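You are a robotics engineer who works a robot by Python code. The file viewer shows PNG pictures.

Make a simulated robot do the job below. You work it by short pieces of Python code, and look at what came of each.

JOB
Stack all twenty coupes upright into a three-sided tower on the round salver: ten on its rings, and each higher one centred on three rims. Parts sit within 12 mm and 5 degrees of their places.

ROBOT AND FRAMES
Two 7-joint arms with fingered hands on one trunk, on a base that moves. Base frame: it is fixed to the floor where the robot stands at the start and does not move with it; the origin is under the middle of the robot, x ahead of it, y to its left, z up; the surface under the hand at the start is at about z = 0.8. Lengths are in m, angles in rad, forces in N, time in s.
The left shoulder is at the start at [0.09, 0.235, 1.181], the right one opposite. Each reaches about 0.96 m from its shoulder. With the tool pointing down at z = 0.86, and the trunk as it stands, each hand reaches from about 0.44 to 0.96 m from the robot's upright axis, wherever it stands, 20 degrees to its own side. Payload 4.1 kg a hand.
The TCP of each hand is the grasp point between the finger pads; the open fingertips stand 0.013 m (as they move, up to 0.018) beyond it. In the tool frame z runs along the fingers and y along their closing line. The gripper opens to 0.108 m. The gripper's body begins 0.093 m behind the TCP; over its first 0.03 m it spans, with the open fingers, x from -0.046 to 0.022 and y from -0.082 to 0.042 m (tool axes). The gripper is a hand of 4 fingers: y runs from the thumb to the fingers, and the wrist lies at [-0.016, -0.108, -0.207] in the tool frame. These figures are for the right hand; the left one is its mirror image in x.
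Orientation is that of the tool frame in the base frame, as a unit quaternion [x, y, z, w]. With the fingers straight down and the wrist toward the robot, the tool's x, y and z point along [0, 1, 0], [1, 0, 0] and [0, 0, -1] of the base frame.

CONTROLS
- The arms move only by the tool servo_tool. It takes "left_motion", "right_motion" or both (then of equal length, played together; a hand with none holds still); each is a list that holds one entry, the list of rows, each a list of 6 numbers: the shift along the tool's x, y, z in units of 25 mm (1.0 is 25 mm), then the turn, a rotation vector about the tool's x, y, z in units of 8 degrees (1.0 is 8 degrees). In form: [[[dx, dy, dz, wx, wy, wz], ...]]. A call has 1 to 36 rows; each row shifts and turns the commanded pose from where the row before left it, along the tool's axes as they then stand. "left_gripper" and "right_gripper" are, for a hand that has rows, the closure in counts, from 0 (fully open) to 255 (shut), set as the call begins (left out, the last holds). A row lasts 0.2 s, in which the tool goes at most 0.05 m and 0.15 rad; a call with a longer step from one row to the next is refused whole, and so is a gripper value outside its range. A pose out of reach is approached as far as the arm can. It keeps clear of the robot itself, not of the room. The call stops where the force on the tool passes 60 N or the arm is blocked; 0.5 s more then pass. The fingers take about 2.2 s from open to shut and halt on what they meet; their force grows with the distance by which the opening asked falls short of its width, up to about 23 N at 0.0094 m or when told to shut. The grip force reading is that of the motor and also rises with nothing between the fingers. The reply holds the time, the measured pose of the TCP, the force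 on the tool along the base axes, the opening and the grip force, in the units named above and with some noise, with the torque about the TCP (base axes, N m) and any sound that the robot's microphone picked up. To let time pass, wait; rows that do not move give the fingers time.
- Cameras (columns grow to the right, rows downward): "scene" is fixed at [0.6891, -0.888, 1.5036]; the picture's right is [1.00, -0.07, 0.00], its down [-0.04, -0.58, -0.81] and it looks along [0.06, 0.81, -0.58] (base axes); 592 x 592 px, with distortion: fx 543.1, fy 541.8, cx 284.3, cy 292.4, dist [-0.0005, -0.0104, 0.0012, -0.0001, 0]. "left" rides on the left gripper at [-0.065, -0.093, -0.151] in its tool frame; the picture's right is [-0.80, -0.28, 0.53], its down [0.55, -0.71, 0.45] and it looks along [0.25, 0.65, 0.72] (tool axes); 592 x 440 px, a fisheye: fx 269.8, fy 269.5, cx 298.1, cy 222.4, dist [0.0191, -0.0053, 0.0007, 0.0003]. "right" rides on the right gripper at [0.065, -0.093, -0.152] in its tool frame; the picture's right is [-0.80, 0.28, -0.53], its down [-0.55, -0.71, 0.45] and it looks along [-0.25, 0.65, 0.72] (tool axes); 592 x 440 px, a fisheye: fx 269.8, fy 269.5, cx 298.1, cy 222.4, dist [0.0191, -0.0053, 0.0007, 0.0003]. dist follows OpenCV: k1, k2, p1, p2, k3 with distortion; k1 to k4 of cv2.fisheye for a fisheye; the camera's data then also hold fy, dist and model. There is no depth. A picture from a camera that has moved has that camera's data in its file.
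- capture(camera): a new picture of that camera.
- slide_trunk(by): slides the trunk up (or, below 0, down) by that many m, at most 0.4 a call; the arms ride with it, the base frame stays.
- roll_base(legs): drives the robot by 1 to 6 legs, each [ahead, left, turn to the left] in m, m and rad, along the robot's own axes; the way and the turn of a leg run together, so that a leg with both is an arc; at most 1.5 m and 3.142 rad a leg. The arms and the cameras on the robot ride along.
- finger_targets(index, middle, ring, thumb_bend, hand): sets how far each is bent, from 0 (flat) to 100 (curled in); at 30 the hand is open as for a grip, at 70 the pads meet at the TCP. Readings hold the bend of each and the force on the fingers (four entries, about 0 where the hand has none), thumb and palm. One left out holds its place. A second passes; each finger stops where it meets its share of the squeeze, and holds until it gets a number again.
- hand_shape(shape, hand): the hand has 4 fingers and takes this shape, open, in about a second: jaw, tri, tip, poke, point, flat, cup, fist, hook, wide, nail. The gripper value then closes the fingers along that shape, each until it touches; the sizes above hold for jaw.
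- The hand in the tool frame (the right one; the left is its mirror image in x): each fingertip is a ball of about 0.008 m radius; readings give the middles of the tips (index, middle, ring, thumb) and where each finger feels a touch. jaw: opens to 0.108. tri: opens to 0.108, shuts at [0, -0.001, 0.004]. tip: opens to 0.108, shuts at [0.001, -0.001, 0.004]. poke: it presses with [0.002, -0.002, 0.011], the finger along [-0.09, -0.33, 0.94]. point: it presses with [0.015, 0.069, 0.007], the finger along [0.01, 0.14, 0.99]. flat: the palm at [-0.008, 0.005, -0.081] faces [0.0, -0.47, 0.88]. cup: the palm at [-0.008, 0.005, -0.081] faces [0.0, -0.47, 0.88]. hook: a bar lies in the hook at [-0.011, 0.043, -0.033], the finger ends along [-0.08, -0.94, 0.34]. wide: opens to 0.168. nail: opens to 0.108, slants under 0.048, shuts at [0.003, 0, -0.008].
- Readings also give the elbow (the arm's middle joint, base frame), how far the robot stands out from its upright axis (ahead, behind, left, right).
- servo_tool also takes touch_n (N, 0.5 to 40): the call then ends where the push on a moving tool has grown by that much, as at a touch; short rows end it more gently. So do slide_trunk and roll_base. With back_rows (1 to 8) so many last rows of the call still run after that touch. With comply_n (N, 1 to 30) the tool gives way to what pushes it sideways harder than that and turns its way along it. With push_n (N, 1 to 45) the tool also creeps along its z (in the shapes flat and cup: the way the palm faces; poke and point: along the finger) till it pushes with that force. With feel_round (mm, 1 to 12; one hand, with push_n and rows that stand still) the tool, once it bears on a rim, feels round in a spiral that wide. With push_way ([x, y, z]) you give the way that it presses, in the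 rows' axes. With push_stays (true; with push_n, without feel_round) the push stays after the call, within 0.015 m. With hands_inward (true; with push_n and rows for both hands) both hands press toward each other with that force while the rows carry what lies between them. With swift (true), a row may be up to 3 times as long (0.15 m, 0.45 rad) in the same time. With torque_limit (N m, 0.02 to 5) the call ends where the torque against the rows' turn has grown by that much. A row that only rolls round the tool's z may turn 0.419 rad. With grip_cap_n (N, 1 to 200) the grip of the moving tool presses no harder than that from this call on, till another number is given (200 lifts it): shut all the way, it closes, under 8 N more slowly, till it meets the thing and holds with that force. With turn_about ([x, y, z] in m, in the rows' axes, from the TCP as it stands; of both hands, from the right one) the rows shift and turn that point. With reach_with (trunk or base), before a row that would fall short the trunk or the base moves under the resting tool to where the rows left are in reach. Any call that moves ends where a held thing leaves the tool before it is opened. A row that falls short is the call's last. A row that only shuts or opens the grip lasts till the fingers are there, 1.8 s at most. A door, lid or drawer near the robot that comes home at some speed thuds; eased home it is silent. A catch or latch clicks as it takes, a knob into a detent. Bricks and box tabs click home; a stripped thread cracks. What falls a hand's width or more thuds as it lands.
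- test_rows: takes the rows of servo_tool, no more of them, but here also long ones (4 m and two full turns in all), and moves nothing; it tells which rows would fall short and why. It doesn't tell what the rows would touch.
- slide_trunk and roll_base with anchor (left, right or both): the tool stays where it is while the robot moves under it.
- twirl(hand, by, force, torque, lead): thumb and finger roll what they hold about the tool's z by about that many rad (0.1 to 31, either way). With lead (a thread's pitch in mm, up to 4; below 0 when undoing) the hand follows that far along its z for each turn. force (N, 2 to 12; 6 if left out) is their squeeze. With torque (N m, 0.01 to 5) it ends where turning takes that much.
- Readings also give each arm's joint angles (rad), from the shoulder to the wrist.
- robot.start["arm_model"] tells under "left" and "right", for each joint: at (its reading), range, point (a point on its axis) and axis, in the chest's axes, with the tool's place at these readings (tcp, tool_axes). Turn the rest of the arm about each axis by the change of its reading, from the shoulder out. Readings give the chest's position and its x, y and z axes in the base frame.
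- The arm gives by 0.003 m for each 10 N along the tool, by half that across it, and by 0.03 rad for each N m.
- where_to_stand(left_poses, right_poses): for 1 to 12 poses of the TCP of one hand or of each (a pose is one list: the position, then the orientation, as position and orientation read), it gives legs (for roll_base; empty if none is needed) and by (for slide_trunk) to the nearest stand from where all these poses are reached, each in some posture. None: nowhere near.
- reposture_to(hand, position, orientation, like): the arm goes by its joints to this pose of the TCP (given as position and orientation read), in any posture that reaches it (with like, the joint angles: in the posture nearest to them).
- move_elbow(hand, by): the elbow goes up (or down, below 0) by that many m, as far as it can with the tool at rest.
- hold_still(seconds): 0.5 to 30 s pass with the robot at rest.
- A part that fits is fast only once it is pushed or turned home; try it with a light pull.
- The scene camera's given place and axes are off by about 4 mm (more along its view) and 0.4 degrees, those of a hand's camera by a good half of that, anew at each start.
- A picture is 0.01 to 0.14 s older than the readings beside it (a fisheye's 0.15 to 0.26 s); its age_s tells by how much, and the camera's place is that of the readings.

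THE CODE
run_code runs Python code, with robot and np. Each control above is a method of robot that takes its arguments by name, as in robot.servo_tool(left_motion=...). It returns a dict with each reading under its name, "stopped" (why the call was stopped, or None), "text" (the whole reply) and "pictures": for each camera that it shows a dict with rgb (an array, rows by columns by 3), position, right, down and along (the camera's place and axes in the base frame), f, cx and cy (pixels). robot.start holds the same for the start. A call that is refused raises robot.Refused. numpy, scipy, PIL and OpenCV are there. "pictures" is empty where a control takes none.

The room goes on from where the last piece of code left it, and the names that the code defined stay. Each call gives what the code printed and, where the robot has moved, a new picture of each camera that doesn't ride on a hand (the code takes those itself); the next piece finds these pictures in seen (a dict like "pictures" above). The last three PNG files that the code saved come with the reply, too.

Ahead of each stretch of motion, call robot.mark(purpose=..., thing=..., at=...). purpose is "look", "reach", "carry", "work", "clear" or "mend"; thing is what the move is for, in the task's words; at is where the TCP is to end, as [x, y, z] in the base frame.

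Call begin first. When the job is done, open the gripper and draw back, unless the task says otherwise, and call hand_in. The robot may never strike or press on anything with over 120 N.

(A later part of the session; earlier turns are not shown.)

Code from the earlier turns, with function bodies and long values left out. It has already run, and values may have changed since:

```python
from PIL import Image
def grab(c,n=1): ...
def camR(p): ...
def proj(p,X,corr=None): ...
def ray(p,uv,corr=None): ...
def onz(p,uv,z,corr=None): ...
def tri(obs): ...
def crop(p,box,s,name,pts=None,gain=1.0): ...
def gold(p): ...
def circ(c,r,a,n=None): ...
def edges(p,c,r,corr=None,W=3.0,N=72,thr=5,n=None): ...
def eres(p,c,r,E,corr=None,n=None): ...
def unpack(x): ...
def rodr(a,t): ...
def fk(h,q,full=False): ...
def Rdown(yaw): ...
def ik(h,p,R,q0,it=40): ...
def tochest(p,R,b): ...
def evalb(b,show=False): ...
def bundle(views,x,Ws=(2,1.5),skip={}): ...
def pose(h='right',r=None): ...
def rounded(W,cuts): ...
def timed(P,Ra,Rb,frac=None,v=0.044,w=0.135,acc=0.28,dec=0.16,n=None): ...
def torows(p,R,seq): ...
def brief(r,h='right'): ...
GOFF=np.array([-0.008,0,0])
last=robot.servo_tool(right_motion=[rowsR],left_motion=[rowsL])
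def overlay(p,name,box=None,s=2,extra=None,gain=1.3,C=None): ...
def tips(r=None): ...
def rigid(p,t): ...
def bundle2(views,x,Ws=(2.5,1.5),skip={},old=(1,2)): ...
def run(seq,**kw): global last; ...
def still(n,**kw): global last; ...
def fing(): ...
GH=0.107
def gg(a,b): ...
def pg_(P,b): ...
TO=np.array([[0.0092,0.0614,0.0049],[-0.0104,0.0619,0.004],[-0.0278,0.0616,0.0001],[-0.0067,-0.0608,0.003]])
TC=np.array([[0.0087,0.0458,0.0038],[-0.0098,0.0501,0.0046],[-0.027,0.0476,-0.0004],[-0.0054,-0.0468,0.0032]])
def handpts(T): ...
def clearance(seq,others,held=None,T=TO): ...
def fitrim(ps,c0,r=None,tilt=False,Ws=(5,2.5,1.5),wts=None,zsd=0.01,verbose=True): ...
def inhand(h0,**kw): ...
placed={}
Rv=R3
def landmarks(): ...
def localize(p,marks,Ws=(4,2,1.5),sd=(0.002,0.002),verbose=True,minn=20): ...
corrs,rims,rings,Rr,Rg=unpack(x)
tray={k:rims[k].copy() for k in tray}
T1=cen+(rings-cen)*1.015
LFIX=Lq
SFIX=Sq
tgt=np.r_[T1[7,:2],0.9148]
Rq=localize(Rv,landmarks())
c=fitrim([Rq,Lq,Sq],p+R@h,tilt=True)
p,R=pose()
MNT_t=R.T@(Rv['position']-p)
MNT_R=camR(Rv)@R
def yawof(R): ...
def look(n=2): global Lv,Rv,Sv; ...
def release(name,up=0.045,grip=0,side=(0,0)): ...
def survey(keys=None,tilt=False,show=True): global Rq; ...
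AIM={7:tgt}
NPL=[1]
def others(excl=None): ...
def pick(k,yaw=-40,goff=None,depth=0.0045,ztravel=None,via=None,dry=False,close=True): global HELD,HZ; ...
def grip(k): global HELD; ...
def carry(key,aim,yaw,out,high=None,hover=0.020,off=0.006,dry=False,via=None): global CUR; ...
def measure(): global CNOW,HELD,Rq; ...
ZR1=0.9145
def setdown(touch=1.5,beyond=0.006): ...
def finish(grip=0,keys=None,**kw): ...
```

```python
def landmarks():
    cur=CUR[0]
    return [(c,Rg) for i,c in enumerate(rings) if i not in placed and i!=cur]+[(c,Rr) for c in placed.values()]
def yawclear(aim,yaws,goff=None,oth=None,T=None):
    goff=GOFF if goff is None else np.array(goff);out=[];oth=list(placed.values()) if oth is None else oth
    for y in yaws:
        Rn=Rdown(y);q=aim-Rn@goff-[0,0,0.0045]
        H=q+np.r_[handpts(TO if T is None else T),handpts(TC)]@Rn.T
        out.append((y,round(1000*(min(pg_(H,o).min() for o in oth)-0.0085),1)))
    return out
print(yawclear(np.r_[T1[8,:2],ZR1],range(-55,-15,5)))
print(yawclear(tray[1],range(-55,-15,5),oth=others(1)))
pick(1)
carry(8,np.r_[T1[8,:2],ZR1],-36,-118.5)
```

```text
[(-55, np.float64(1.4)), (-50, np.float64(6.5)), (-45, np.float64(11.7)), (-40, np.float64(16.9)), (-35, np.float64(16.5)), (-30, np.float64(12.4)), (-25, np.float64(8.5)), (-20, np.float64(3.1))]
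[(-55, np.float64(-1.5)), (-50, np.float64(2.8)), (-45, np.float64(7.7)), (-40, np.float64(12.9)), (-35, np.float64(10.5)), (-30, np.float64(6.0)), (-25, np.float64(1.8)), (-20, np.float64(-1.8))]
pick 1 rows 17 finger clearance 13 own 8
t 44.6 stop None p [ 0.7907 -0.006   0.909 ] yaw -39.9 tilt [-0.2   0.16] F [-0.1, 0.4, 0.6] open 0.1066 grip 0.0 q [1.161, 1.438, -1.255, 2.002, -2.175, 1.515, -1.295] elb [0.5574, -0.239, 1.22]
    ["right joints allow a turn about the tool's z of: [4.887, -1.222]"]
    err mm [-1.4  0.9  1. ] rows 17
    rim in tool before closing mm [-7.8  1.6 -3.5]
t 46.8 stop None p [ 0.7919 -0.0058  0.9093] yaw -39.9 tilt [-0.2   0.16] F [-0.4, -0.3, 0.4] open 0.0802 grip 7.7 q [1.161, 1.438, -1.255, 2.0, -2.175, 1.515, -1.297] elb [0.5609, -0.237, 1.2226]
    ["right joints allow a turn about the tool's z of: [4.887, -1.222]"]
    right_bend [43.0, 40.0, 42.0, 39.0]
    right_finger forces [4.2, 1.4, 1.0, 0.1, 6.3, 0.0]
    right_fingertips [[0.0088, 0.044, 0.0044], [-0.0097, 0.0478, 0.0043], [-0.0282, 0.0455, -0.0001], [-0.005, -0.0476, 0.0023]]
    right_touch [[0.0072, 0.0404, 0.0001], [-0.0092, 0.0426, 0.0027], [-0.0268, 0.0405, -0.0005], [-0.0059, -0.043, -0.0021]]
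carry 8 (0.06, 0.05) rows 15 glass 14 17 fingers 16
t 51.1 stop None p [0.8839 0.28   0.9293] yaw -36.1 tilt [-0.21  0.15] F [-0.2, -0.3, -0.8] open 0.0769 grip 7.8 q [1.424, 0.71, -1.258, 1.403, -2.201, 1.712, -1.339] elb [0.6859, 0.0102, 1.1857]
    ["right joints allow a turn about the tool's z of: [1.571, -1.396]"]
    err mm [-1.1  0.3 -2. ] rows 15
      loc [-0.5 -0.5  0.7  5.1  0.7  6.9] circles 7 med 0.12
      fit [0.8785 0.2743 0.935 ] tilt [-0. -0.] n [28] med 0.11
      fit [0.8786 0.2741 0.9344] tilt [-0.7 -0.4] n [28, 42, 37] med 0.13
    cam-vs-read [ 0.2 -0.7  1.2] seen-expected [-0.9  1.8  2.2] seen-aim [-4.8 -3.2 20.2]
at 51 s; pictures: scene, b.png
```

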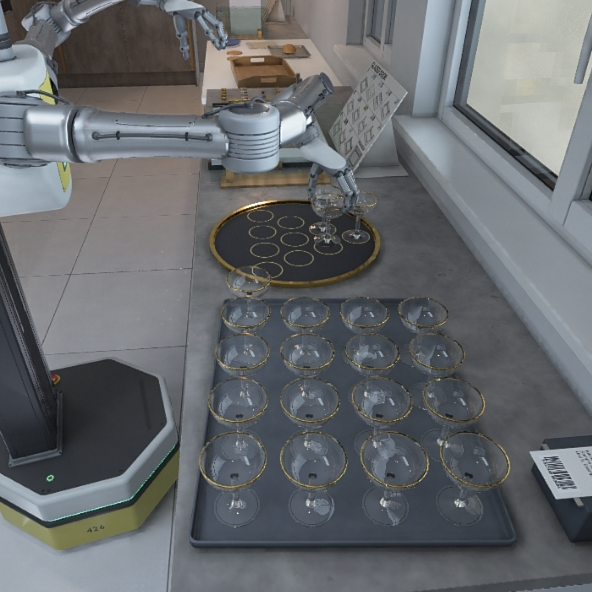

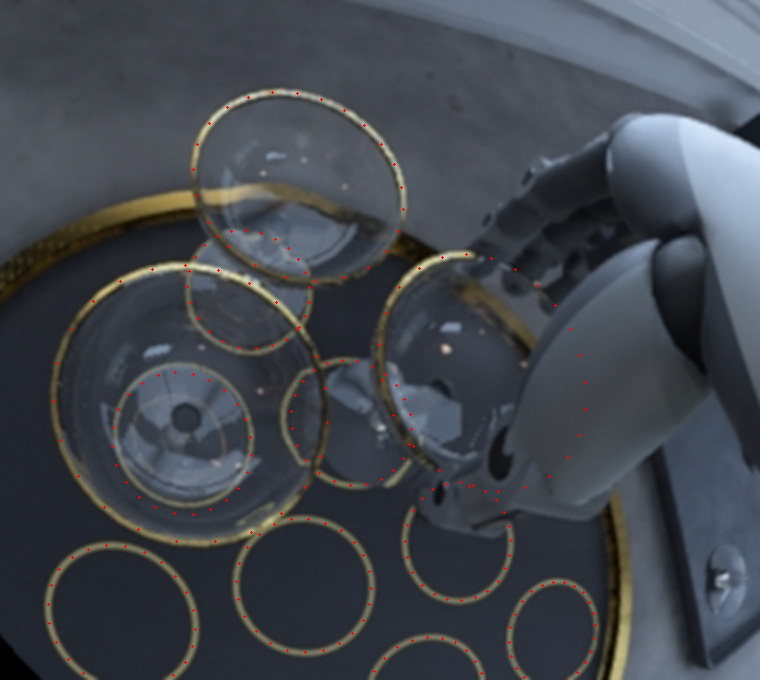

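```python
if finish():
    print(yawclear(np.r_[T1[5,:2],ZR1],range(-105,-70,5)))
    print(yawclear(tray[0],range(-55,-5,5),oth=others(0)))
    p,R=pose()
    for yw in (-95,-88):
        seq=timed(rounded([p,np.r_[T1[5,:2],0.98],np.r_[T1[5,:2],0.91]],[(0.03,0.03)]),R,Rdown(yw))
        print(robot.test_rows(right_motion=[torows(p,R,seq)])['text'])
```

```text
t 53.2 stop stopped in row 8 (right hand): the force on the tool changed by as much as was asked; the commanded pose now lies on the row's line, as far along as the tool got p [0.8877 0.2821 0.9109] yaw -35.8 tilt [ 0.15 -0.05] F [0.2, -1.0, 0.6] open 0.0768 grip 8.3 q [1.403, 0.688, -1.278, 1.377, -2.229, 1.681, -1.326] elb [0.6897, 0.0163, 1.1762]
    ["right joints allow a turn about the tool's z of: [1.571, -1.396]", "stopped in row 8 (right hand): the force on the tool changed by as much as was asked; the commanded pose now lies on the row's line, as far along as the tool got"]
    err mm [-1.  -1.1  6.8] rows 10
    vs expected contact mm [-1.  -1.1  1.8]
t 56.7 stop None p [0.8903 0.28   0.9559] yaw -35.8 tilt [ 0.15 -0.05] F [-0.5, 0.4, -0.2] open 0.1045 grip 0.1 q [1.463, 0.717, -1.257, 1.391, -2.182, 1.726, -1.358] elb [0.6874, 0.0137, 1.2014]
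    ["right joints allow a turn about the tool's z of: [1.396, -1.396]"]
    err mm [ 2.6 -2.1 -0. ] rows 7
      loc [-0.6 -1.4  2.3  2.9  1.4  5. ] circles 8 med 0.12
     7 [0.8812 0.3721 0.9145] moved [-0.  -0.  -0.3] off aim [0.1 1.5] tilt [-0. -0.]
     9 [0.9629 0.326  0.9138] moved [-0.2 -0.2  0.1] off aim [-0.1 -0. ] tilt [-0.  0.]
     8 [0.8828 0.2767 0.9141] moved [ 0.4  0.3 -0.4] off aim [-0.6 -0.7] tilt [-0. -0.]
[(-105, np.float64(10.3)), (-100, np.float64(15.6)), (-95, np.float64(15.7)), (-90, np.float64(11.7)), (-85, np.float64(7.7)), (-80, np.float64(2.3)), (-75, np.float64(-3.0))]
[(-55, np.float64(-1.4)), (-50, np.float64(2.9)), (-45, np.float64(7.8)), (-40, np.float64(13.0)), (-35, np.float64(18.4)), (-30, np.float64(23.3)), (-25, np.float64(27.5)), (-20, np.float64(31.9)), (-15, np.float64(36.2)), (-10, np.float64(39.2))]
every row is in reach
right fingertips at the last pose, as now bent (base frame): [[0.802, 0.262, 0.905], [0.785, 0.264, 0.905], [0.767, 0.264, 0.909], [0.798, 0.385, 0.907]]
every row is in reach
right fingertips at the last pose, as now bent (base frame): [[0.81, 0.263, 0.905], [0.793, 0.263, 0.905], [0.775, 0.261, 0.909], [0.791, 0.385, 0.907]]
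at 57 s; pictures: scene, b.png
```

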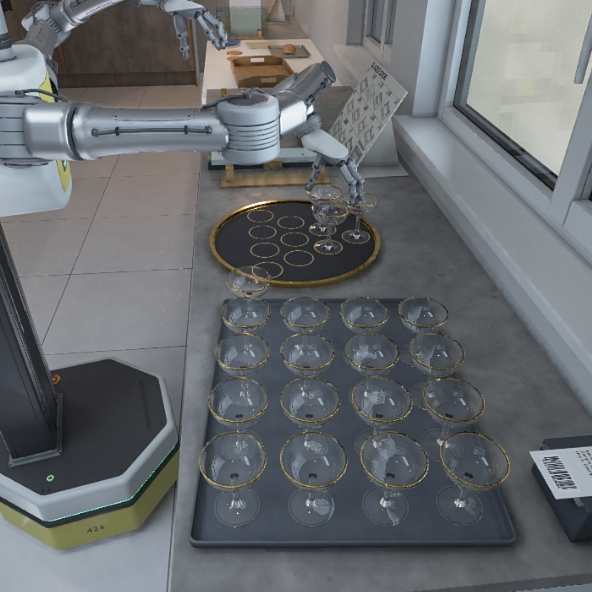

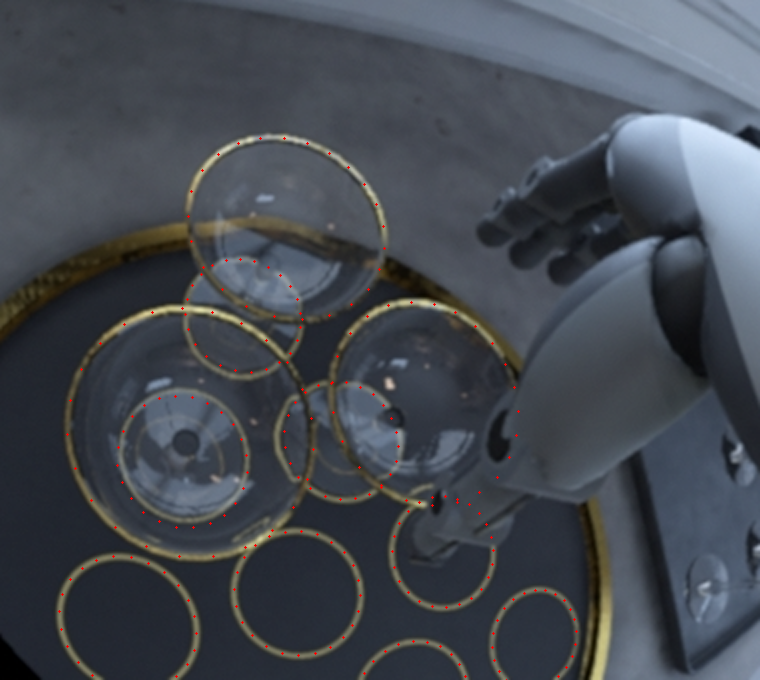

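```python
pick(0,-38)
carry(5,np.r_[T1[5,:2],ZR1],-92,181.5)
```

```text
pick 0 rows 16 finger clearance 15 own 8
t 60.8 stop None p [0.6848 0.0022 0.907 ] yaw -38.0 tilt [0. 0.] F [0.0, -0.2, 0.1] open 0.1045 grip 0.2 q [1.182, 1.51, -1.337, 2.346, -2.204, 1.604, -1.061] elb [0.5393, -0.249, 1.237]
    ["right joints allow a turn about the tool's z of: [4.712, -1.222]"]
    err mm [-1.4  1.9 -1. ] rows 16
    rim in tool before closing mm [-8.7  2.3 -5.5]
t 62.3 stop None p [0.6847 0.0022 0.9066] yaw -38.0 tilt [0. 0.] F [-0.5, 0.2, -0.5] open 0.077 grip 8.1 q [1.182, 1.51, -1.337, 2.346, -2.204, 1.604, -1.059] elb [0.5393, -0.249, 1.237]
    ["right joints allow a turn about the tool's z of: [4.712, -1.222]"]
    right_bend [43.0, 40.0, 43.0, 42.0]
    right_finger forces [1.2, 1.3, 2.2, 0.0, 4.6, 0.0]
    right_fingertips [[0.008, 0.0447, 0.004], [-0.0096, 0.0482, 0.004], [-0.0274, 0.0454, 0.0], [-0.0053, -0.0476, 0.0016]]
    right_touch [[0.0057, 0.0393, -0.0005], [-0.0085, 0.042, 0.0019], [-0.0257, 0.0398, -0.0012], [-0.0064, -0.0425, -0.0054]]
carry 5 (0.06, 0.05) rows 17 glass 13 17 fingers 18
t 67.0 stop None p [0.8044 0.323  0.9279] yaw -91.8 tilt [-0.12 -0.11] F [-0.2, 0.5, -1.0] open 0.076 grip 7.8 q [1.735, 0.436, -1.833, 1.061, -1.386, 1.805, -0.435] elb [0.6796, 0.1389, 1.2577]
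    ["right joints allow a turn about the tool's z of: [3.665, -2.443]"]
    err mm [ 0.3 -0.9 -0.7] rows 17
      loc [ 1.3 -1.2  2.5  2.3 -1.5  4.8] circles 9 med 0.14
      fit [0.7958 0.323  0.9339] tilt [-0.  0.] n [30] med 0.15
      fit [0.7962 0.3238 0.9338] tilt [-2.4 -0.1] n [31, 27, 6] med 0.14
    cam-vs-read [ 1.2  2.3 -0.3] seen-expected [0.3 2.5 0. ] seen-aim [-5.5  1.5 19.3]
at 67 s; pictures: scene, b.png
```

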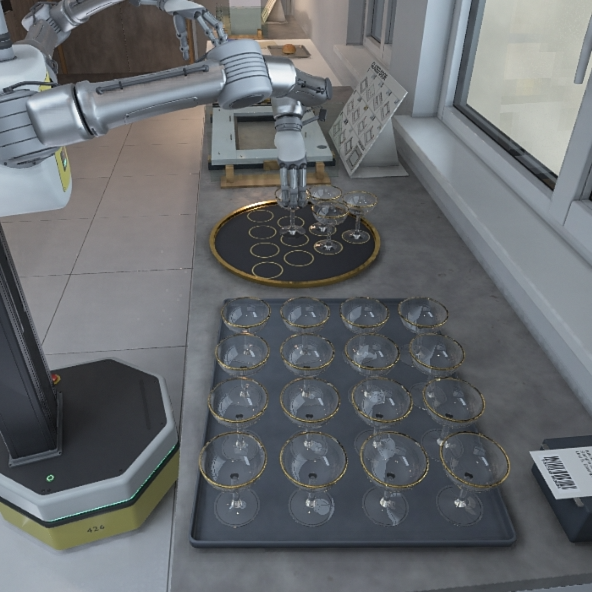

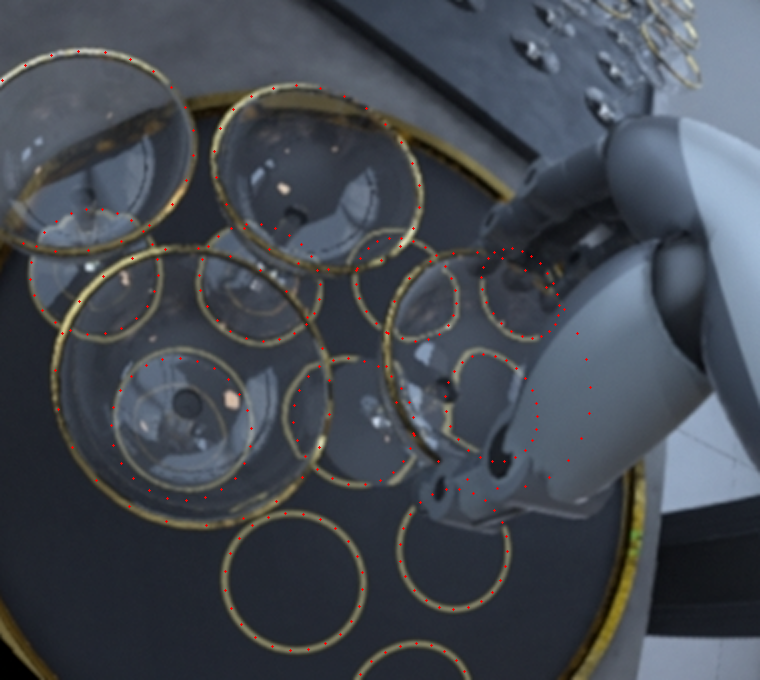

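```python
look(6);Rq=localize(Rv,landmarks())
def footpts(c,n=(0,0,1)):
    n=np.array(n,float);n/=np.linalg.norm(n);a=np.linspace(0,2*np.pi,36,endpoint=False)
    return np.r_[circ(c-n*(GH-0.002),0.033,a,n),[c-n*t for t in np.linspace(0.04,GH-0.002,8)]]
def footview(c,name='a.png'):
    ims=[]
    for p,half,s in ((Rq,50,7),(Sv,35,10),(Lv,35,10)):
        u,v=proj(p,c-[0,0,0.08])[0].astype(int)
        box=(u-half,v-half,u+half,v+half)
        g=110/np.median(p['img'][box[1]:box[3],box[0]:box[2]])
        ims.append(crop(p,box,s,None,[((255,0,0),proj(p,footpts(c)))],gain=g))
    Image.fromarray(np.hstack(ims)).save(name)
footview(CNOW)
```

```text
loc [ 1.3 -1.2  2.5  2.2 -1.6  4.7] circles 9 med 0.13
at 67 s; pictures: none, as the robot has not moved
```

View /workdir/runs/start0/a.png

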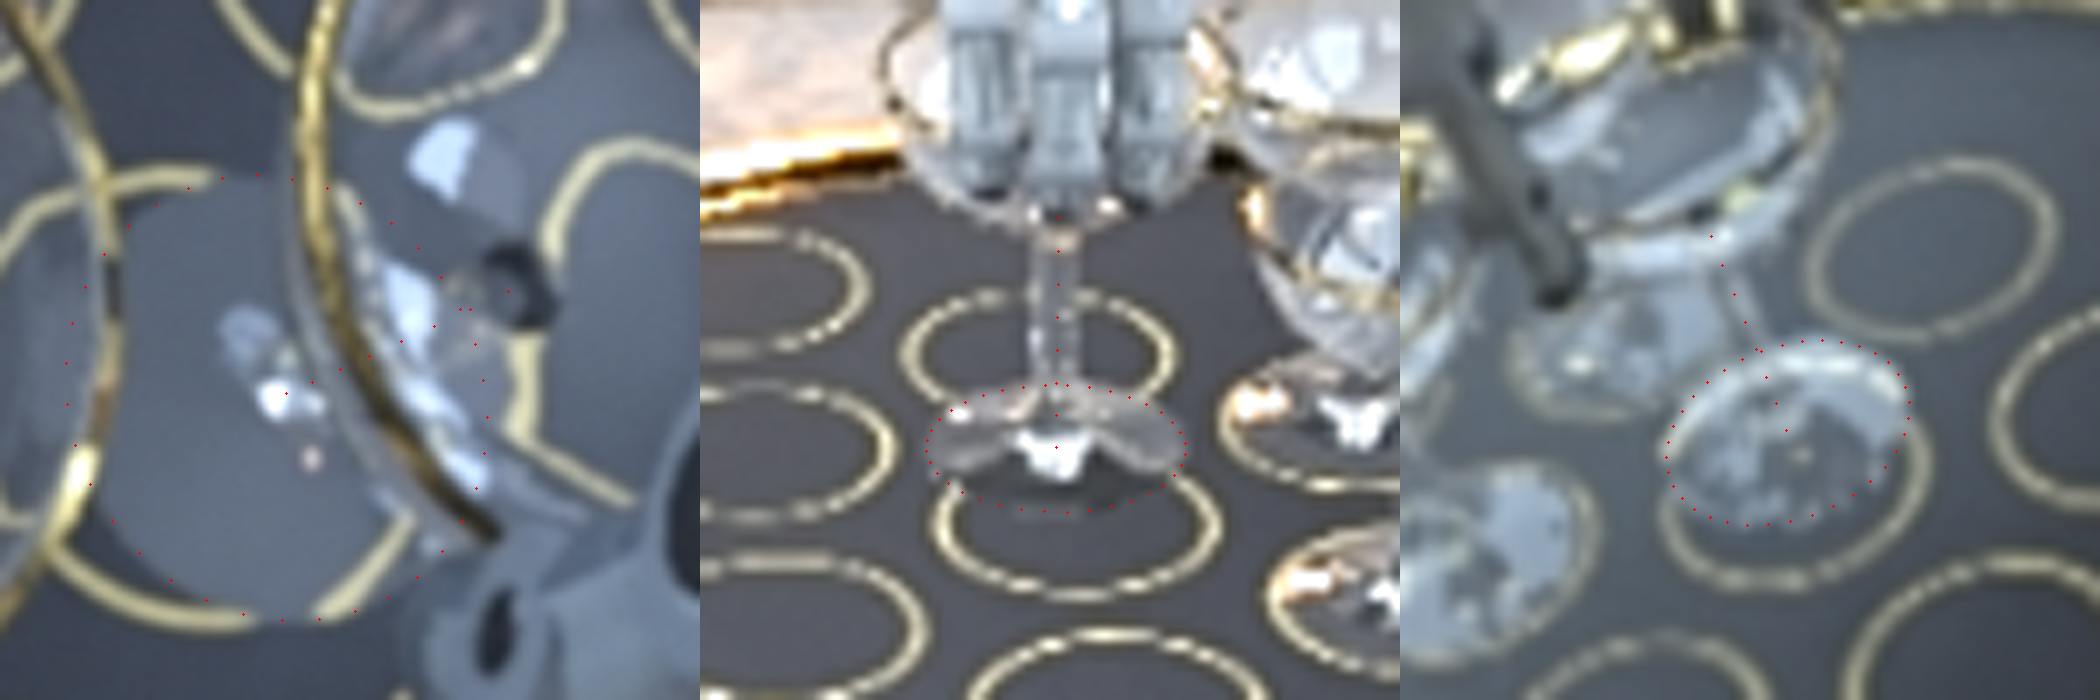

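```python
def footview(c,name=None):
    ims=[]
    for p,half,s in ((Rq,50,4),(Sv,40,5),(Lv,40,5)):
        u,v=proj(p,c-[0,0,0.07])[0].astype(int);H,W=p['rgb'].shape[:2]
        u=int(np.clip(u,half,W-half));v=int(np.clip(v,half,H-half))
        box=(u-half,v-half,u+half,v+half)
        g=100/np.median(p['img'][box[1]:box[3],box[0]:box[2]])
        ims.append(crop(p,box,s,None,[((255,0,0),proj(p,footpts(c)))],gain=g))
    im=np.hstack(ims)
    if name: Image.fromarray(im).save(name)
    return im
def measure():
    global Rq,CNOW,HELD
    look(3);p,R=pose()
    pc=Rv['position']-(camR(Rv).T@MNT_R)@MNT_t
    Rq=localize(Rv,landmarks())
    g=p+R@HELD
    c1=fitrim([Rq],g,zsd=0.0007);c2=fitrim([Rq,Lv,Sv],c1[:3],tilt=False,zsd=0.0015,Ws=(2,1.5))
    CNOW=(c1[:3]+c2[:3])/2
    print('    cam-vs-read',np.round((pc-p)*1000,1),'seen-expected',np.round((CNOW-g)*1000,1),'seen-aim',np.round((CNOW-CUR[1])*1000,1))
    top=overlay(Rq,None,(0,110,592,400),2,C=[CNOW]+list(placed.values()))
    Image.fromarray(np.vstack([np.pad(top,((0,0),(8,8),(0,0))),footview(CNOW)])).save('a.png')
def finish(grip=0,keys=None,**kw):
    ok,c=setdown()
    if not ok: print('NOT RELEASED');return False
    key=CUR[0]
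    release(f'coupe {NPL[0]} in the tower',grip=grip,**kw)
    placed[key]=np.r_[c[:2],CUR[1][2]]
    survey(keys)
    return True
if finish():
    print(yawclear(np.r_[T1[4,:2],ZR1],range(15,55,5)))
    print(yawclear(tray[7],range(-55,-5,5),oth=others(7)))
    overlay(Rq,'b.png',(0,100,440,440),2,C=list(placed.values()))
```

```text
t 69.4 stop stopped in row 9 (right hand): the force on the tool changed by as much as was asked; the commanded pose now lies on the row's line, as far along as the tool got p [0.8086 0.323  0.9085] yaw -92.3 tilt [-0.11  0.23] F [-0.6, -0.2, 0.6] open 0.0758 grip 8.0 q [1.702, 0.421, -1.838, 1.035, -1.398, 1.778, -0.435] elb [0.6762, 0.1409, 1.2407]
    ["right joints allow a turn about the tool's z of: [3.491, -2.443]", "stopped in row 9 (right hand): the force on the tool changed by as much as was asked; the commanded pose now lies on the row's line, as far along as the tool got"]
    err mm [-1.3  1.5  4.9] rows 10
    vs expected contact mm [-1.3  1.5 -0.1]
t 72.6 stop None p [0.8097 0.3225 0.9551] yaw -92.3 tilt [-0.12 -0.46] F [-0.1, 0.1, 0.0] open 0.1054 grip 0.1 q [1.791, 0.443, -1.881, 1.052, -1.325, 1.803, -0.463] elb [0.6716, 0.1457, 1.277]
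    ["right joints allow a turn about the tool's z of: [3.84, -2.443]"]
    err mm [ 1.1 -0.5  1.6] rows 7
      loc [ 0.2 -0.3  3.   1.9 -3.5  5.7] circles 10 med 0.17
     7 [0.8814 0.3722 0.9144] moved [ 0.1  0.1 -0. ] off aim [0.3 1.6] tilt [-0.  0.]
     9 [0.9628 0.3258 0.9135] moved [-0.  -0.1 -0.4] off aim [-0.2 -0.2] tilt [-0.  0.]
     8 [0.8829 0.2766 0.9144] moved [ 0.1 -0.   0.2] off aim [-0.5 -0.8] tilt [ 0. -0.]
     5 [0.7992 0.3232 0.9142] moved [-1.  -0.2 -0.3] off aim [-2.3  1.3] tilt [-0.  0.]
[(15, np.float64(-8.0)), (20, np.float64(-3.9)), (25, np.float64(1.4)), (30, np.float64(6.5)), (35, np.float64(10.7)), (40, np.float64(15.0)), (45, np.float64(13.4)), (50, np.float64(8.1))]
[(-55, np.float64(-1.5)), (-50, np.float64(2.8)), (-45, np.float64(7.7)), (-40, np.float64(12.9)), (-35, np.float64(10.7)), (-30, np.float64(6.2)), (-25, np.float64(2.0)), (-20, np.float64(-1.5)), (-15, np.float64(-4.4)), (-10, np.float64(-6.4))]
at 73 s; pictures: scene, b.png
```

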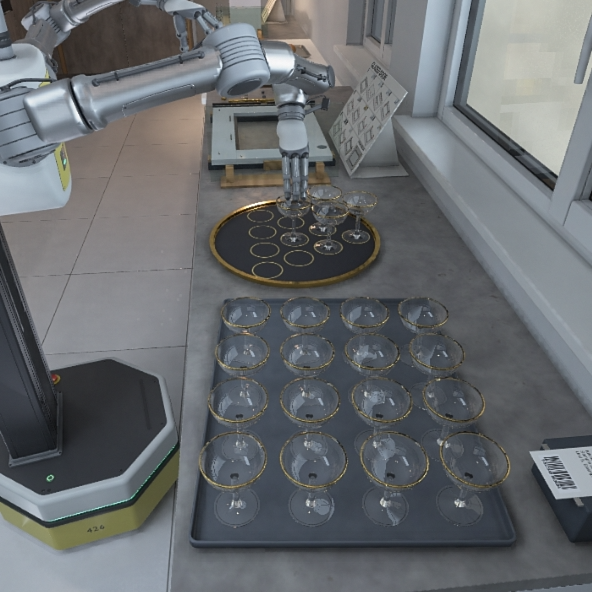

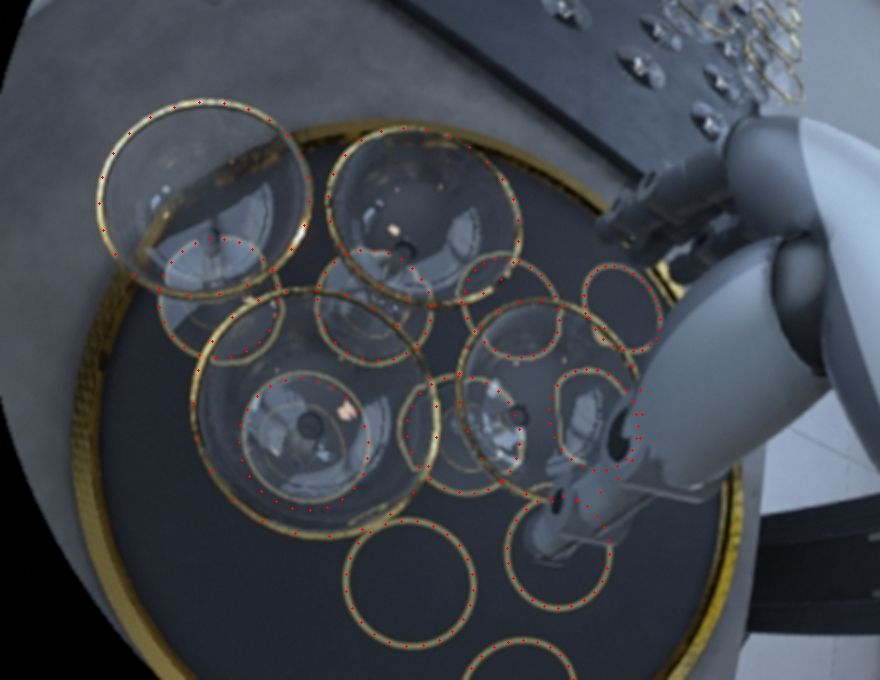

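```python
def aimfor(nom,gap=0.0932):
    a=np.array(nom,float)
    for i in range(30):
        for o in placed.values():
            if abs(o[2]-a[2])<0.03:
                v=a[:2]-o[:2];d=np.linalg.norm(v)
                if d<gap: a[:2]+=v/d*(gap-d)*0.6
    print('aim',a,'shift mm',np.round((a-nom)*1000,1));return a
ZR1=0.9143
pick(7,-40)
carry(4,aimfor(np.r_[T1[4,:2],ZR1]),38,121.5)
```

```text
pick 7 rows 19 finger clearance 13 own 8
t 77.3 stop None p [ 0.9971 -0.1255  0.9038] yaw -39.7 tilt [0.01 0.26] F [0.4, 0.0, -0.6] open 0.1054 grip 0.0 q [1.552, 1.248, -1.967, 1.096, -1.735, 0.881, -1.845] elb [0.6176, -0.164, 1.2614]
    ["right joints allow a turn about the tool's z of: [1.222, -0.698]"]
    err mm [ 0.7  1.5 -4.2] rows 19
    rim in tool before closing mm [-9.5  0.4 -8.7]
t 79.0 stop None p [ 0.9971 -0.1255  0.9037] yaw -39.7 tilt [0.01 0.26] F [0.3, -0.1, -0.3] open 0.0774 grip 8.2 q [1.552, 1.248, -1.967, 1.096, -1.735, 0.881, -1.845] elb [0.6176, -0.164, 1.2614]
    ["right joints allow a turn about the tool's z of: [1.222, -0.698]"]
    right_bend [44.0, 40.0, 43.0, 40.0]
    right_finger forces [0.9, 0.5, 0.6, 0.0, 2.3, 0.0]
    right_fingertips [[0.0089, 0.0412, 0.0035], [-0.011, 0.0482, 0.0038], [-0.0276, 0.0446, 0.0001], [-0.0055, -0.0479, 0.0024]]
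    right_touch [[0.0076, 0.0376, 0.0006], [-0.0086, 0.0413, 0.0016], [-0.0264, 0.0395, -0.0016], [-0.0062, -0.0431, -0.0079]]
aim [0.799  0.4164 0.9143] shift mm [-0.3  1.3  0. ]
carry 4 (0.06, 0.05) rows 23 glass 0 0 fingers 17
carry 4 (0.06, 0.1) rows 25 glass 0 0 fingers 17
carry 4 (0.15, 0.025) rows 26 glass 13 17 fingers 17
t 85.5 stop None p [0.7923 0.4291 0.9258] yaw 37.5 tilt [ 0.21 -0.36] F [-0.8, -0.8, -1.1] open 0.0754 grip 8.0 q [1.766, 0.677, -1.768, 1.576, -1.888, 0.763, -2.047] elb [0.6779, 0.0581, 1.2889]
    ["right joints allow a turn about the tool's z of: [2.618, -0.349]"]
    err mm [2.6 0.3 0.3] rows 26
      loc [ 1.1 -2.8  0.7  3.   3.7  3.8] circles 4 med 0.16
      fit [0.7959 0.4224 0.9348] tilt [-0. -0.] n [23] med 0.12
      fit [0.7971 0.4227 0.9328] tilt [-0.  0.] n [24, 46, 18] med 0.31
    cam-vs-read [-2.3 -0.1 -2.2] seen-expected [-1.9  0.7 -0.9] seen-aim [-2.5  6.1 19.5]
at 85 s; pictures: scene, a.png
```

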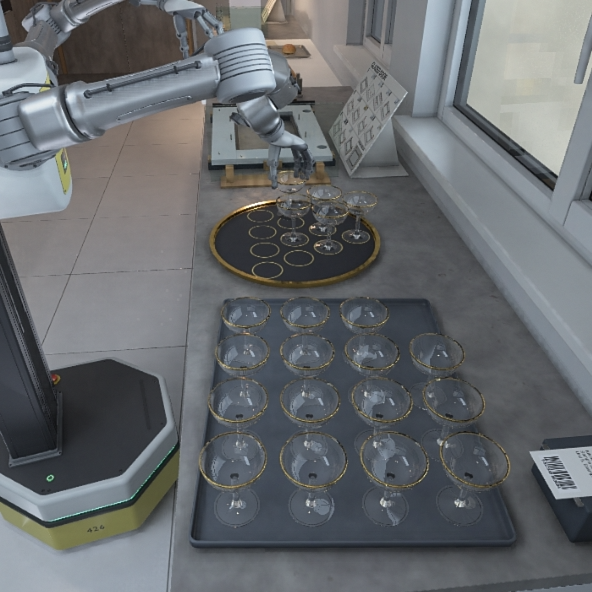

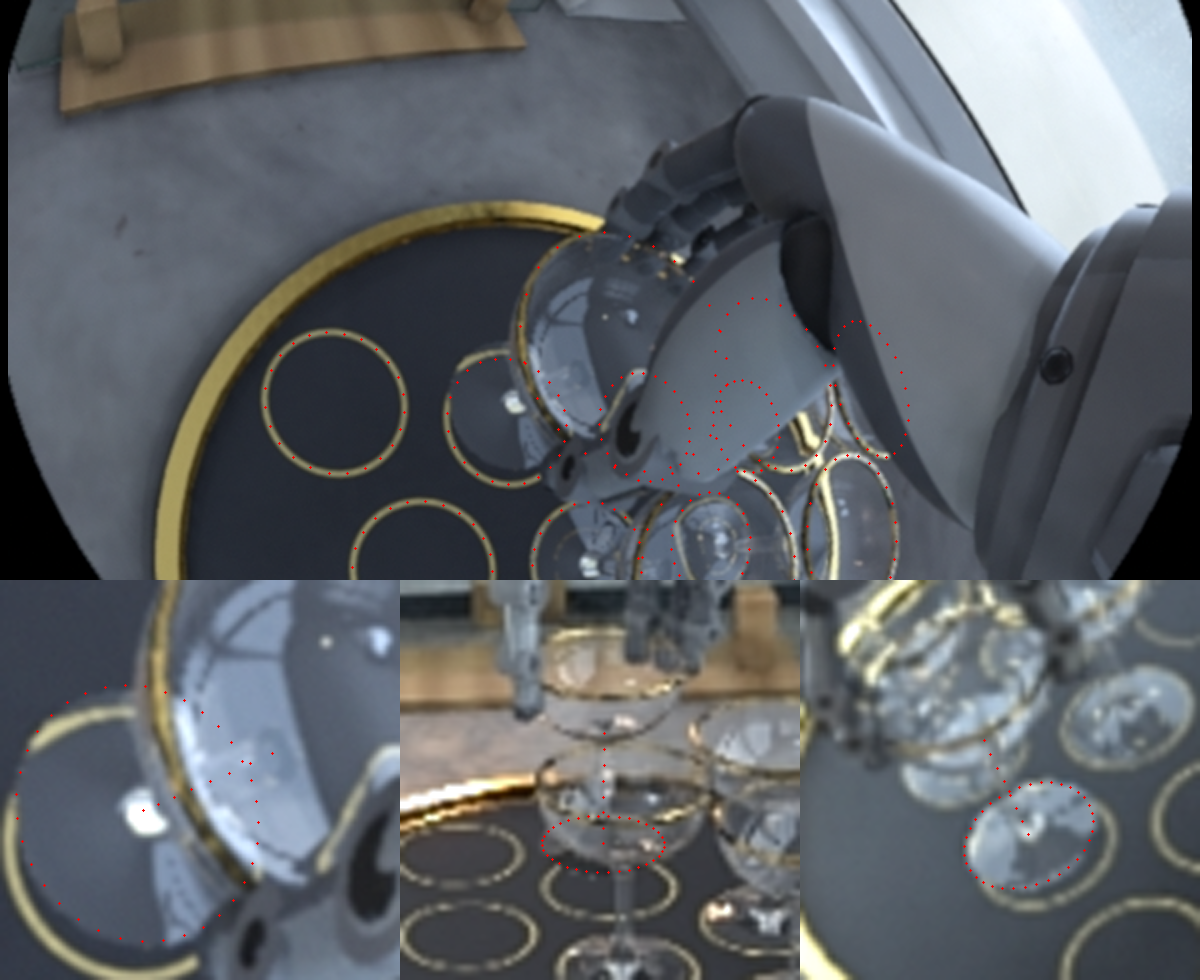

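```python
def cycle(k,key,nom,yaw,out,pyaw=-40,**kw):
    aim=aimfor(nom)
    yc=yawclear(aim,[yaw]) ;print('open-finger clearance at place',yc);assert yc[0][1]>7
    pick(k,pyaw)
    carry(key,aim,yaw,out,**kw)
if finish():
    cycle(6,1,np.r_[T1[1,:2],ZR1],-92,181.5)
```

```text
t 88.0 stop stopped in row 10 (right hand): the force on the tool changed by as much as was asked; the commanded pose now lies on the row's line, as far along as the tool got p [0.7937 0.4233 0.9052] yaw 38.4 tilt [0.2  0.41] F [0.2, -0.7, 0.4] open 0.0754 grip 8.1 q [1.73, 0.681, -1.775, 1.576, -1.934, 0.728, -2.037] elb [0.6836, 0.0537, 1.2783]
    ["right joints allow a turn about the tool's z of: [2.793, -0.349]", "stopped in row 10 (right hand): the force on the tool changed by as much as was asked; the commanded pose now lies on the row's line, as far along as the tool got"]
    err mm [-1.1  0.3  3.9] rows 10
    vs expected contact mm [-1.1  0.3 -1.1]
t 91.5 stop None p [0.7945 0.4234 0.9497] yaw 38.4 tilt [ 0.16 -0.2 ] F [-0.3, 0.7, -0.3] open 0.1044 grip 0.1 q [1.785, 0.714, -1.749, 1.578, -1.826, 0.768, -2.124] elb [0.6751, 0.0421, 1.3021]
    ["right joints allow a turn about the tool's z of: [2.618, -0.349]"]
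    err mm [ 0.8  0.1 -0.5] rows 7
      loc [-1.3 -1.8  2.2  8.   4.5  5.1] circles 7 med 0.18
     7 [0.8808 0.3725 0.914 ] moved [-0.6  0.3 -0.5] off aim [-0.3  2. ] tilt [-0.  0.]
     9 [0.963  0.3263 0.9135] moved [0.1 0.4 0.1] off aim [-0.   0.3] tilt [0. 0.]
     8 [0.8826 0.2767 0.9142] moved [-0.3  0.  -0.2] off aim [-0.8 -0.7] tilt [-0. -0.]
     5 [0.7987 0.3234 0.9144] moved [-0.5  0.3  0.2] off aim [-2.8  1.5] tilt [-0.  0.]
     4 [0.7995 0.4163 0.9145] moved [ 1.6 -0.4  0.2] off aim [ 0.5 -0.1] tilt [-0. -0.]
aim [0.7168 0.368  0.9143] shift mm [-2.8  1.5  0. ]
open-finger clearance at place [(-92, np.float64(13.8))]
pick 6 rows 21 finger clearance 13 own 8
t 96.7 stop None p [ 0.8893 -0.1202  0.9044] yaw -39.9 tilt [-0.04  0.36] F [0.6, 0.0, -0.6] open 0.1044 grip 0.1 q [1.649, 1.464, -2.012, 1.574, -1.963, 0.988, -1.543] elb [0.5602, -0.2179, 1.2924]
    ["right joints allow a turn about the tool's z of: [2.443, -0.698]"]
    err mm [-1.2 -0.5 -3.6] rows 21
    rim in tool before closing mm [-6.9  0.5 -8.1]
t 98.2 stop None p [ 0.8894 -0.1203  0.9043] yaw -39.9 tilt [-0.04  0.36] F [1.0, 0.4, 0.3] open 0.0793 grip 5.9 q [1.649, 1.464, -2.012, 1.574, -1.963, 0.988, -1.543] elb [0.5602, -0.2179, 1.2924]
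    ["right joints allow a turn about the tool's z of: [2.443, -0.698]"]
    right_bend [43.0, 39.0, 42.0, 41.0]
    right_finger forces [0.4, 0.0, 0.4, 0.0, 0.7, 0.1]
    right_fingertips [[0.0096, 0.0451, 0.004], [-0.0092, 0.0499, 0.0041], [-0.0278, 0.0458, -0.0005], [-0.0049, -0.0477, 0.003]]
    right_touch [[0.0063, 0.0395, -0.0007], None, [-0.0263, 0.0405, -0.0011], [-0.0059, -0.0417, -0.0072]]
carry 1 (0.06, 0.05) rows 21 glass 13 17 fingers 14
t 103.7 stop None p [0.7189 0.3682 0.9263] yaw -91.8 tilt [-0.12 -0.23] F [-0.7, 0.3, -1.0] open 0.0764 grip 7.4 q [1.808, 0.361, -1.862, 1.237, -1.243, 1.765, -0.206] elb [0.6638, 0.1755, 1.2674]
    ["right joints allow a turn about the tool's z of: [3.491, -2.618]"]
    err mm [1.2 0.2 0.2] rows 21
      loc [ 2.1 -0.5  2.1 -3.  -0.1  3.4] circles 9 med 0.25
      fit [0.7102 0.368  0.9346] tilt [-0.  0.] n [27] med 0.11
      fit [0.7096 0.3666 0.932 ] tilt [-0.  0.] n [32, 32, 22] med 0.28
    cam-vs-read [ 0.3  1.7 -2.3] seen-expected [-2.2 -0.8 -1.3] seen-aim [-6.9 -0.7 19. ]
at 104 s; pictures: scene, a.png
```

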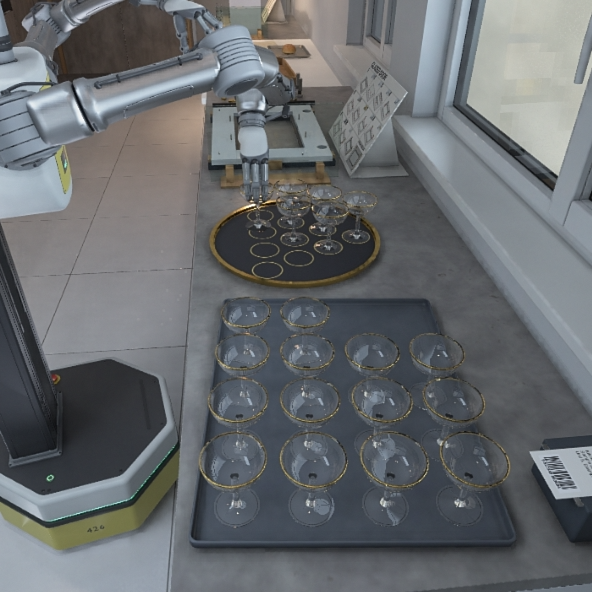

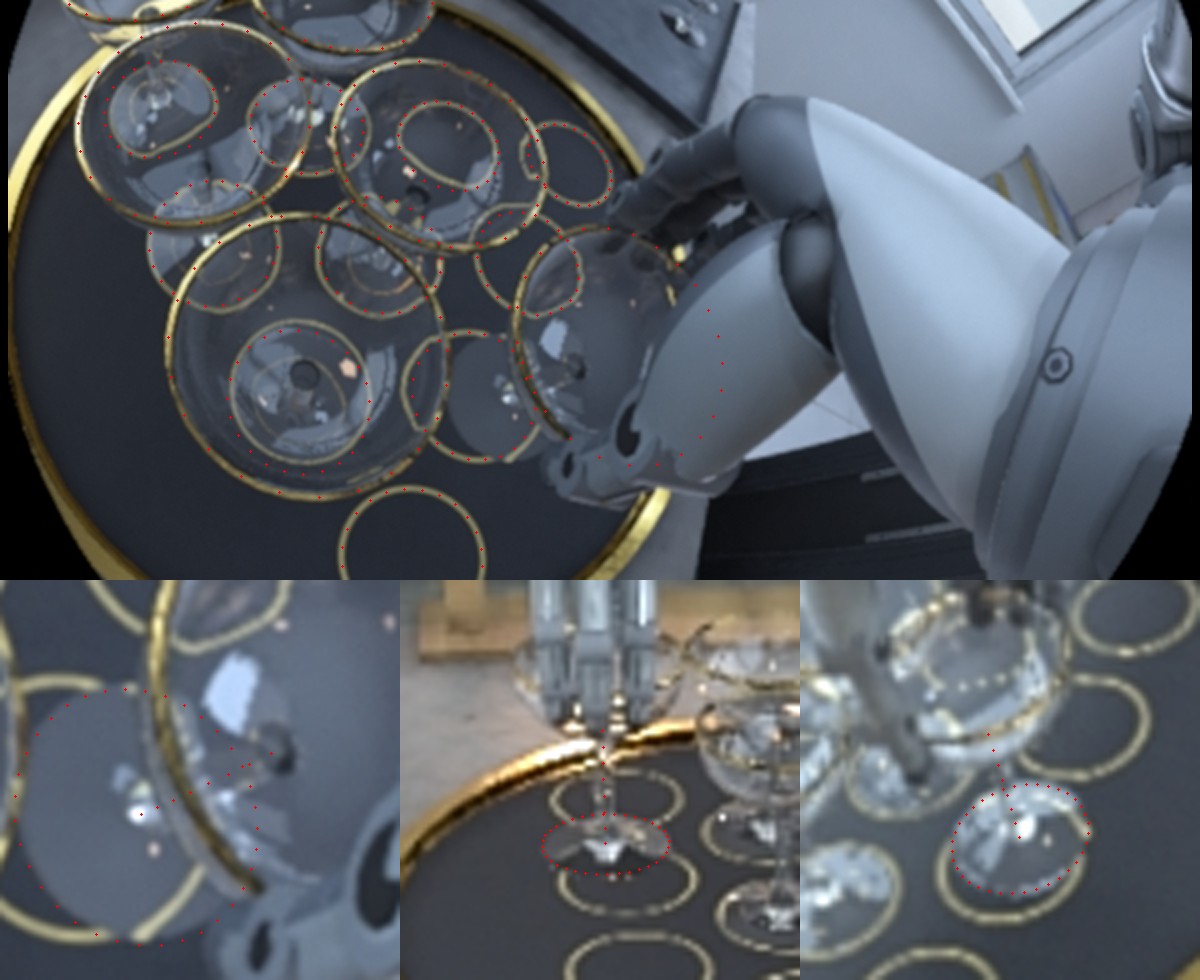

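```python
def grip(k):
    global HELD
    p,R=pose();e=R.T@(tray[k]-p);print('    rim in tool before closing mm',np.round(e*1000,1))
    assert abs(e[1])<0.005 and -0.0105<e[2]<-0.001,e
    still(2,right_gripper=255,grip_cap_n=8)
    if last['right_finger forces'][4]<2: still(1)
    fing()
    assert 0.070<last['right_opening']<0.088 and last['right_finger forces'][4]>1.5
    p,R=pose();HELD=R.T@(tray[k]-p);del tray[k];NPL[0]+=1
aimfor.__defaults__=(0.0925,)
a=aimfor(np.r_[T1[1,:2],ZR1]);AIM[1]=a;CUR=(1,a,CUR[2],CUR[3])
def brief(r,h='right'):
    p,R=pose(h,r)
    print('t',r['time'],'stop',(r['stopped'] or '')[:60],'p',p,'yaw',round(np.degrees(np.arctan2(R[1,1],R[0,1])),1),'F',r[h+'_contact_force'],'open',r[h+'_opening'],'grip',r[h+'_gripper_force'],'q',np.round(r[h+'_joint angles'],2),'elb',np.round(r[h+'_elbow'],2))
    ex=[l for l in r['text'].split('\n') if not l.startswith(('time','left_','right_','trunk travel','robot x','stands out','chest','right joints allow','left joints allow','stopped in row'))]
    if ex: print('   !!',ex)
if finish():
    cycle(5,0,np.r_[T1[0,:2],ZR1],38,121.5)
```

```text
aim [0.7174 0.3677 0.9143] shift mm [-2.2  1.2  0. ]
t 106.1 stop stopped in row 9 (right hand): the force on the tool changed p [0.7253 0.3685 0.9057] yaw -92.2 F [-0.4, -0.7, -0.8] open 0.0757 grip 7.9 q [ 1.78  0.35 -1.87  1.21 -1.26  1.74 -0.22] elb [0.66 0.18 1.26]
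    err mm [-1.2 -0.1  3.4] rows 10
    vs expected contact mm [-1.2 -0.1 -1.6]
t 108.9 stop  p [0.7269 0.3684 0.9516] yaw -92.3 F [0.6, -0.4, -0.4] open 0.1049 grip 0.0 q [ 1.84  0.38 -1.84  1.23 -1.23  1.8  -0.22] elb [0.66 0.17 1.28]
    err mm [ 1.6 -0.1  0.9] rows 7
      loc [ 0.3 -0.2  3.5  0.4 -3.   1.8] circles 10 med 0.24
     7 [0.8809 0.3726 0.9141] moved [0.1 0.  0.2] off aim [-0.2  2. ] tilt [-0.  0.]
     9 [0.9627 0.3261 0.9135] moved [-0.3 -0.1 -0. ] off aim [-0.3  0.2] tilt [-0.  0.]
     8 [0.8824 0.2769 0.914 ] moved [-0.2  0.2 -0.2] off aim [-1.  -0.5] tilt [-0. -0.]
     5 [0.7987 0.3239 0.9145] moved [0.  0.4 0.1] off aim [-2.8  1.9] tilt [0. 0.]
     4 [0.7994 0.4163 0.9144] moved [-0.1  0.  -0.1] off aim [ 0.4 -0.1] tilt [-0.  0.]
     1 [0.7161 0.3672 0.9146] moved [-0.2 -0.3  0.3] off aim [-1.3 -0.4] tilt [-0.  0.]
aim [0.7174 0.4597 0.9143] shift mm [0. 0. 0.]
open-finger clearance at place [(38, np.float64(13.6))]
pick 5 rows 19 finger clearance 13 own 8
t 113.8 stop  p [ 0.7838 -0.1114  0.9059] yaw -39.9 F [0.3, -0.3, 0.3] open 0.1049 grip 0.1 q [ 1.79  1.63 -2.14  1.96 -2.12  1.1  -1.32] elb [ 0.51 -0.25  1.31]
    err mm [-1.   1.1 -2.1] rows 19
    rim in tool before closing mm [-8.2  1.5 -6.6]
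t 115.7 stop  p [ 0.7837 -0.1118  0.9064] yaw -39.9 F [0.7, 0.6, 0.4] open 0.0798 grip 7.6 q [ 1.79  1.63 -2.14  1.96 -2.12  1.1  -1.32] elb [ 0.51 -0.26  1.31]
    right_bend [41.0, 39.0, 41.0, 41.0]
    right_finger forces [2.7, 1.6, 0.7, 0.0, 5.0, 0.0]
    right_fingertips [[0.0097, 0.0464, 0.0046], [-0.0092, 0.0494, 0.0041], [-0.0271, 0.0475, -0.0002], [-0.006, -0.045, 0.003]]
    right_touch [[0.0068, 0.0416, -0.0022], [-0.0091, 0.0445, 0.0015], [-0.0253, 0.0416, -0.0017], [-0.0067, -0.0402, -0.0046]]
carry 0 (0.06, 0.05) rows 23 glass 0 0 fingers 15
carry 0 (0.06, 0.1) rows 25 glass 0 0 fingers 15
carry 0 (0.15, 0.025) rows 26 glass 12 17 fingers 15
t 121.4 stop  p [0.7099 0.4699 0.9287] yaw 38.2 F [-0.8, 0.1, -0.7] open 0.0756 grip 8.1 q [ 1.86  0.56 -1.77  1.72 -1.99  0.86 -1.75] elb [0.67 0.11 1.31]
    err mm [ 1.5 -0.3  0.5] rows 26
      loc [ 0.  -4.4  1.4 10.6  3.   2.6] circles 6 med 0.27
      fit [0.7149 0.4664 0.935 ] tilt [-0. -0.] n [23] med 0.1
      fit [0.7151 0.4664 0.9346] tilt [-0. -0.] n [23, 45, 42] med 0.21
    cam-vs-read [-0.4 -0.4 -2. ] seen-expected [-0.7  1.9 -0.1] seen-aim [-2.4  6.7 20.5]
at 121 s; pictures: scene, a.png
```

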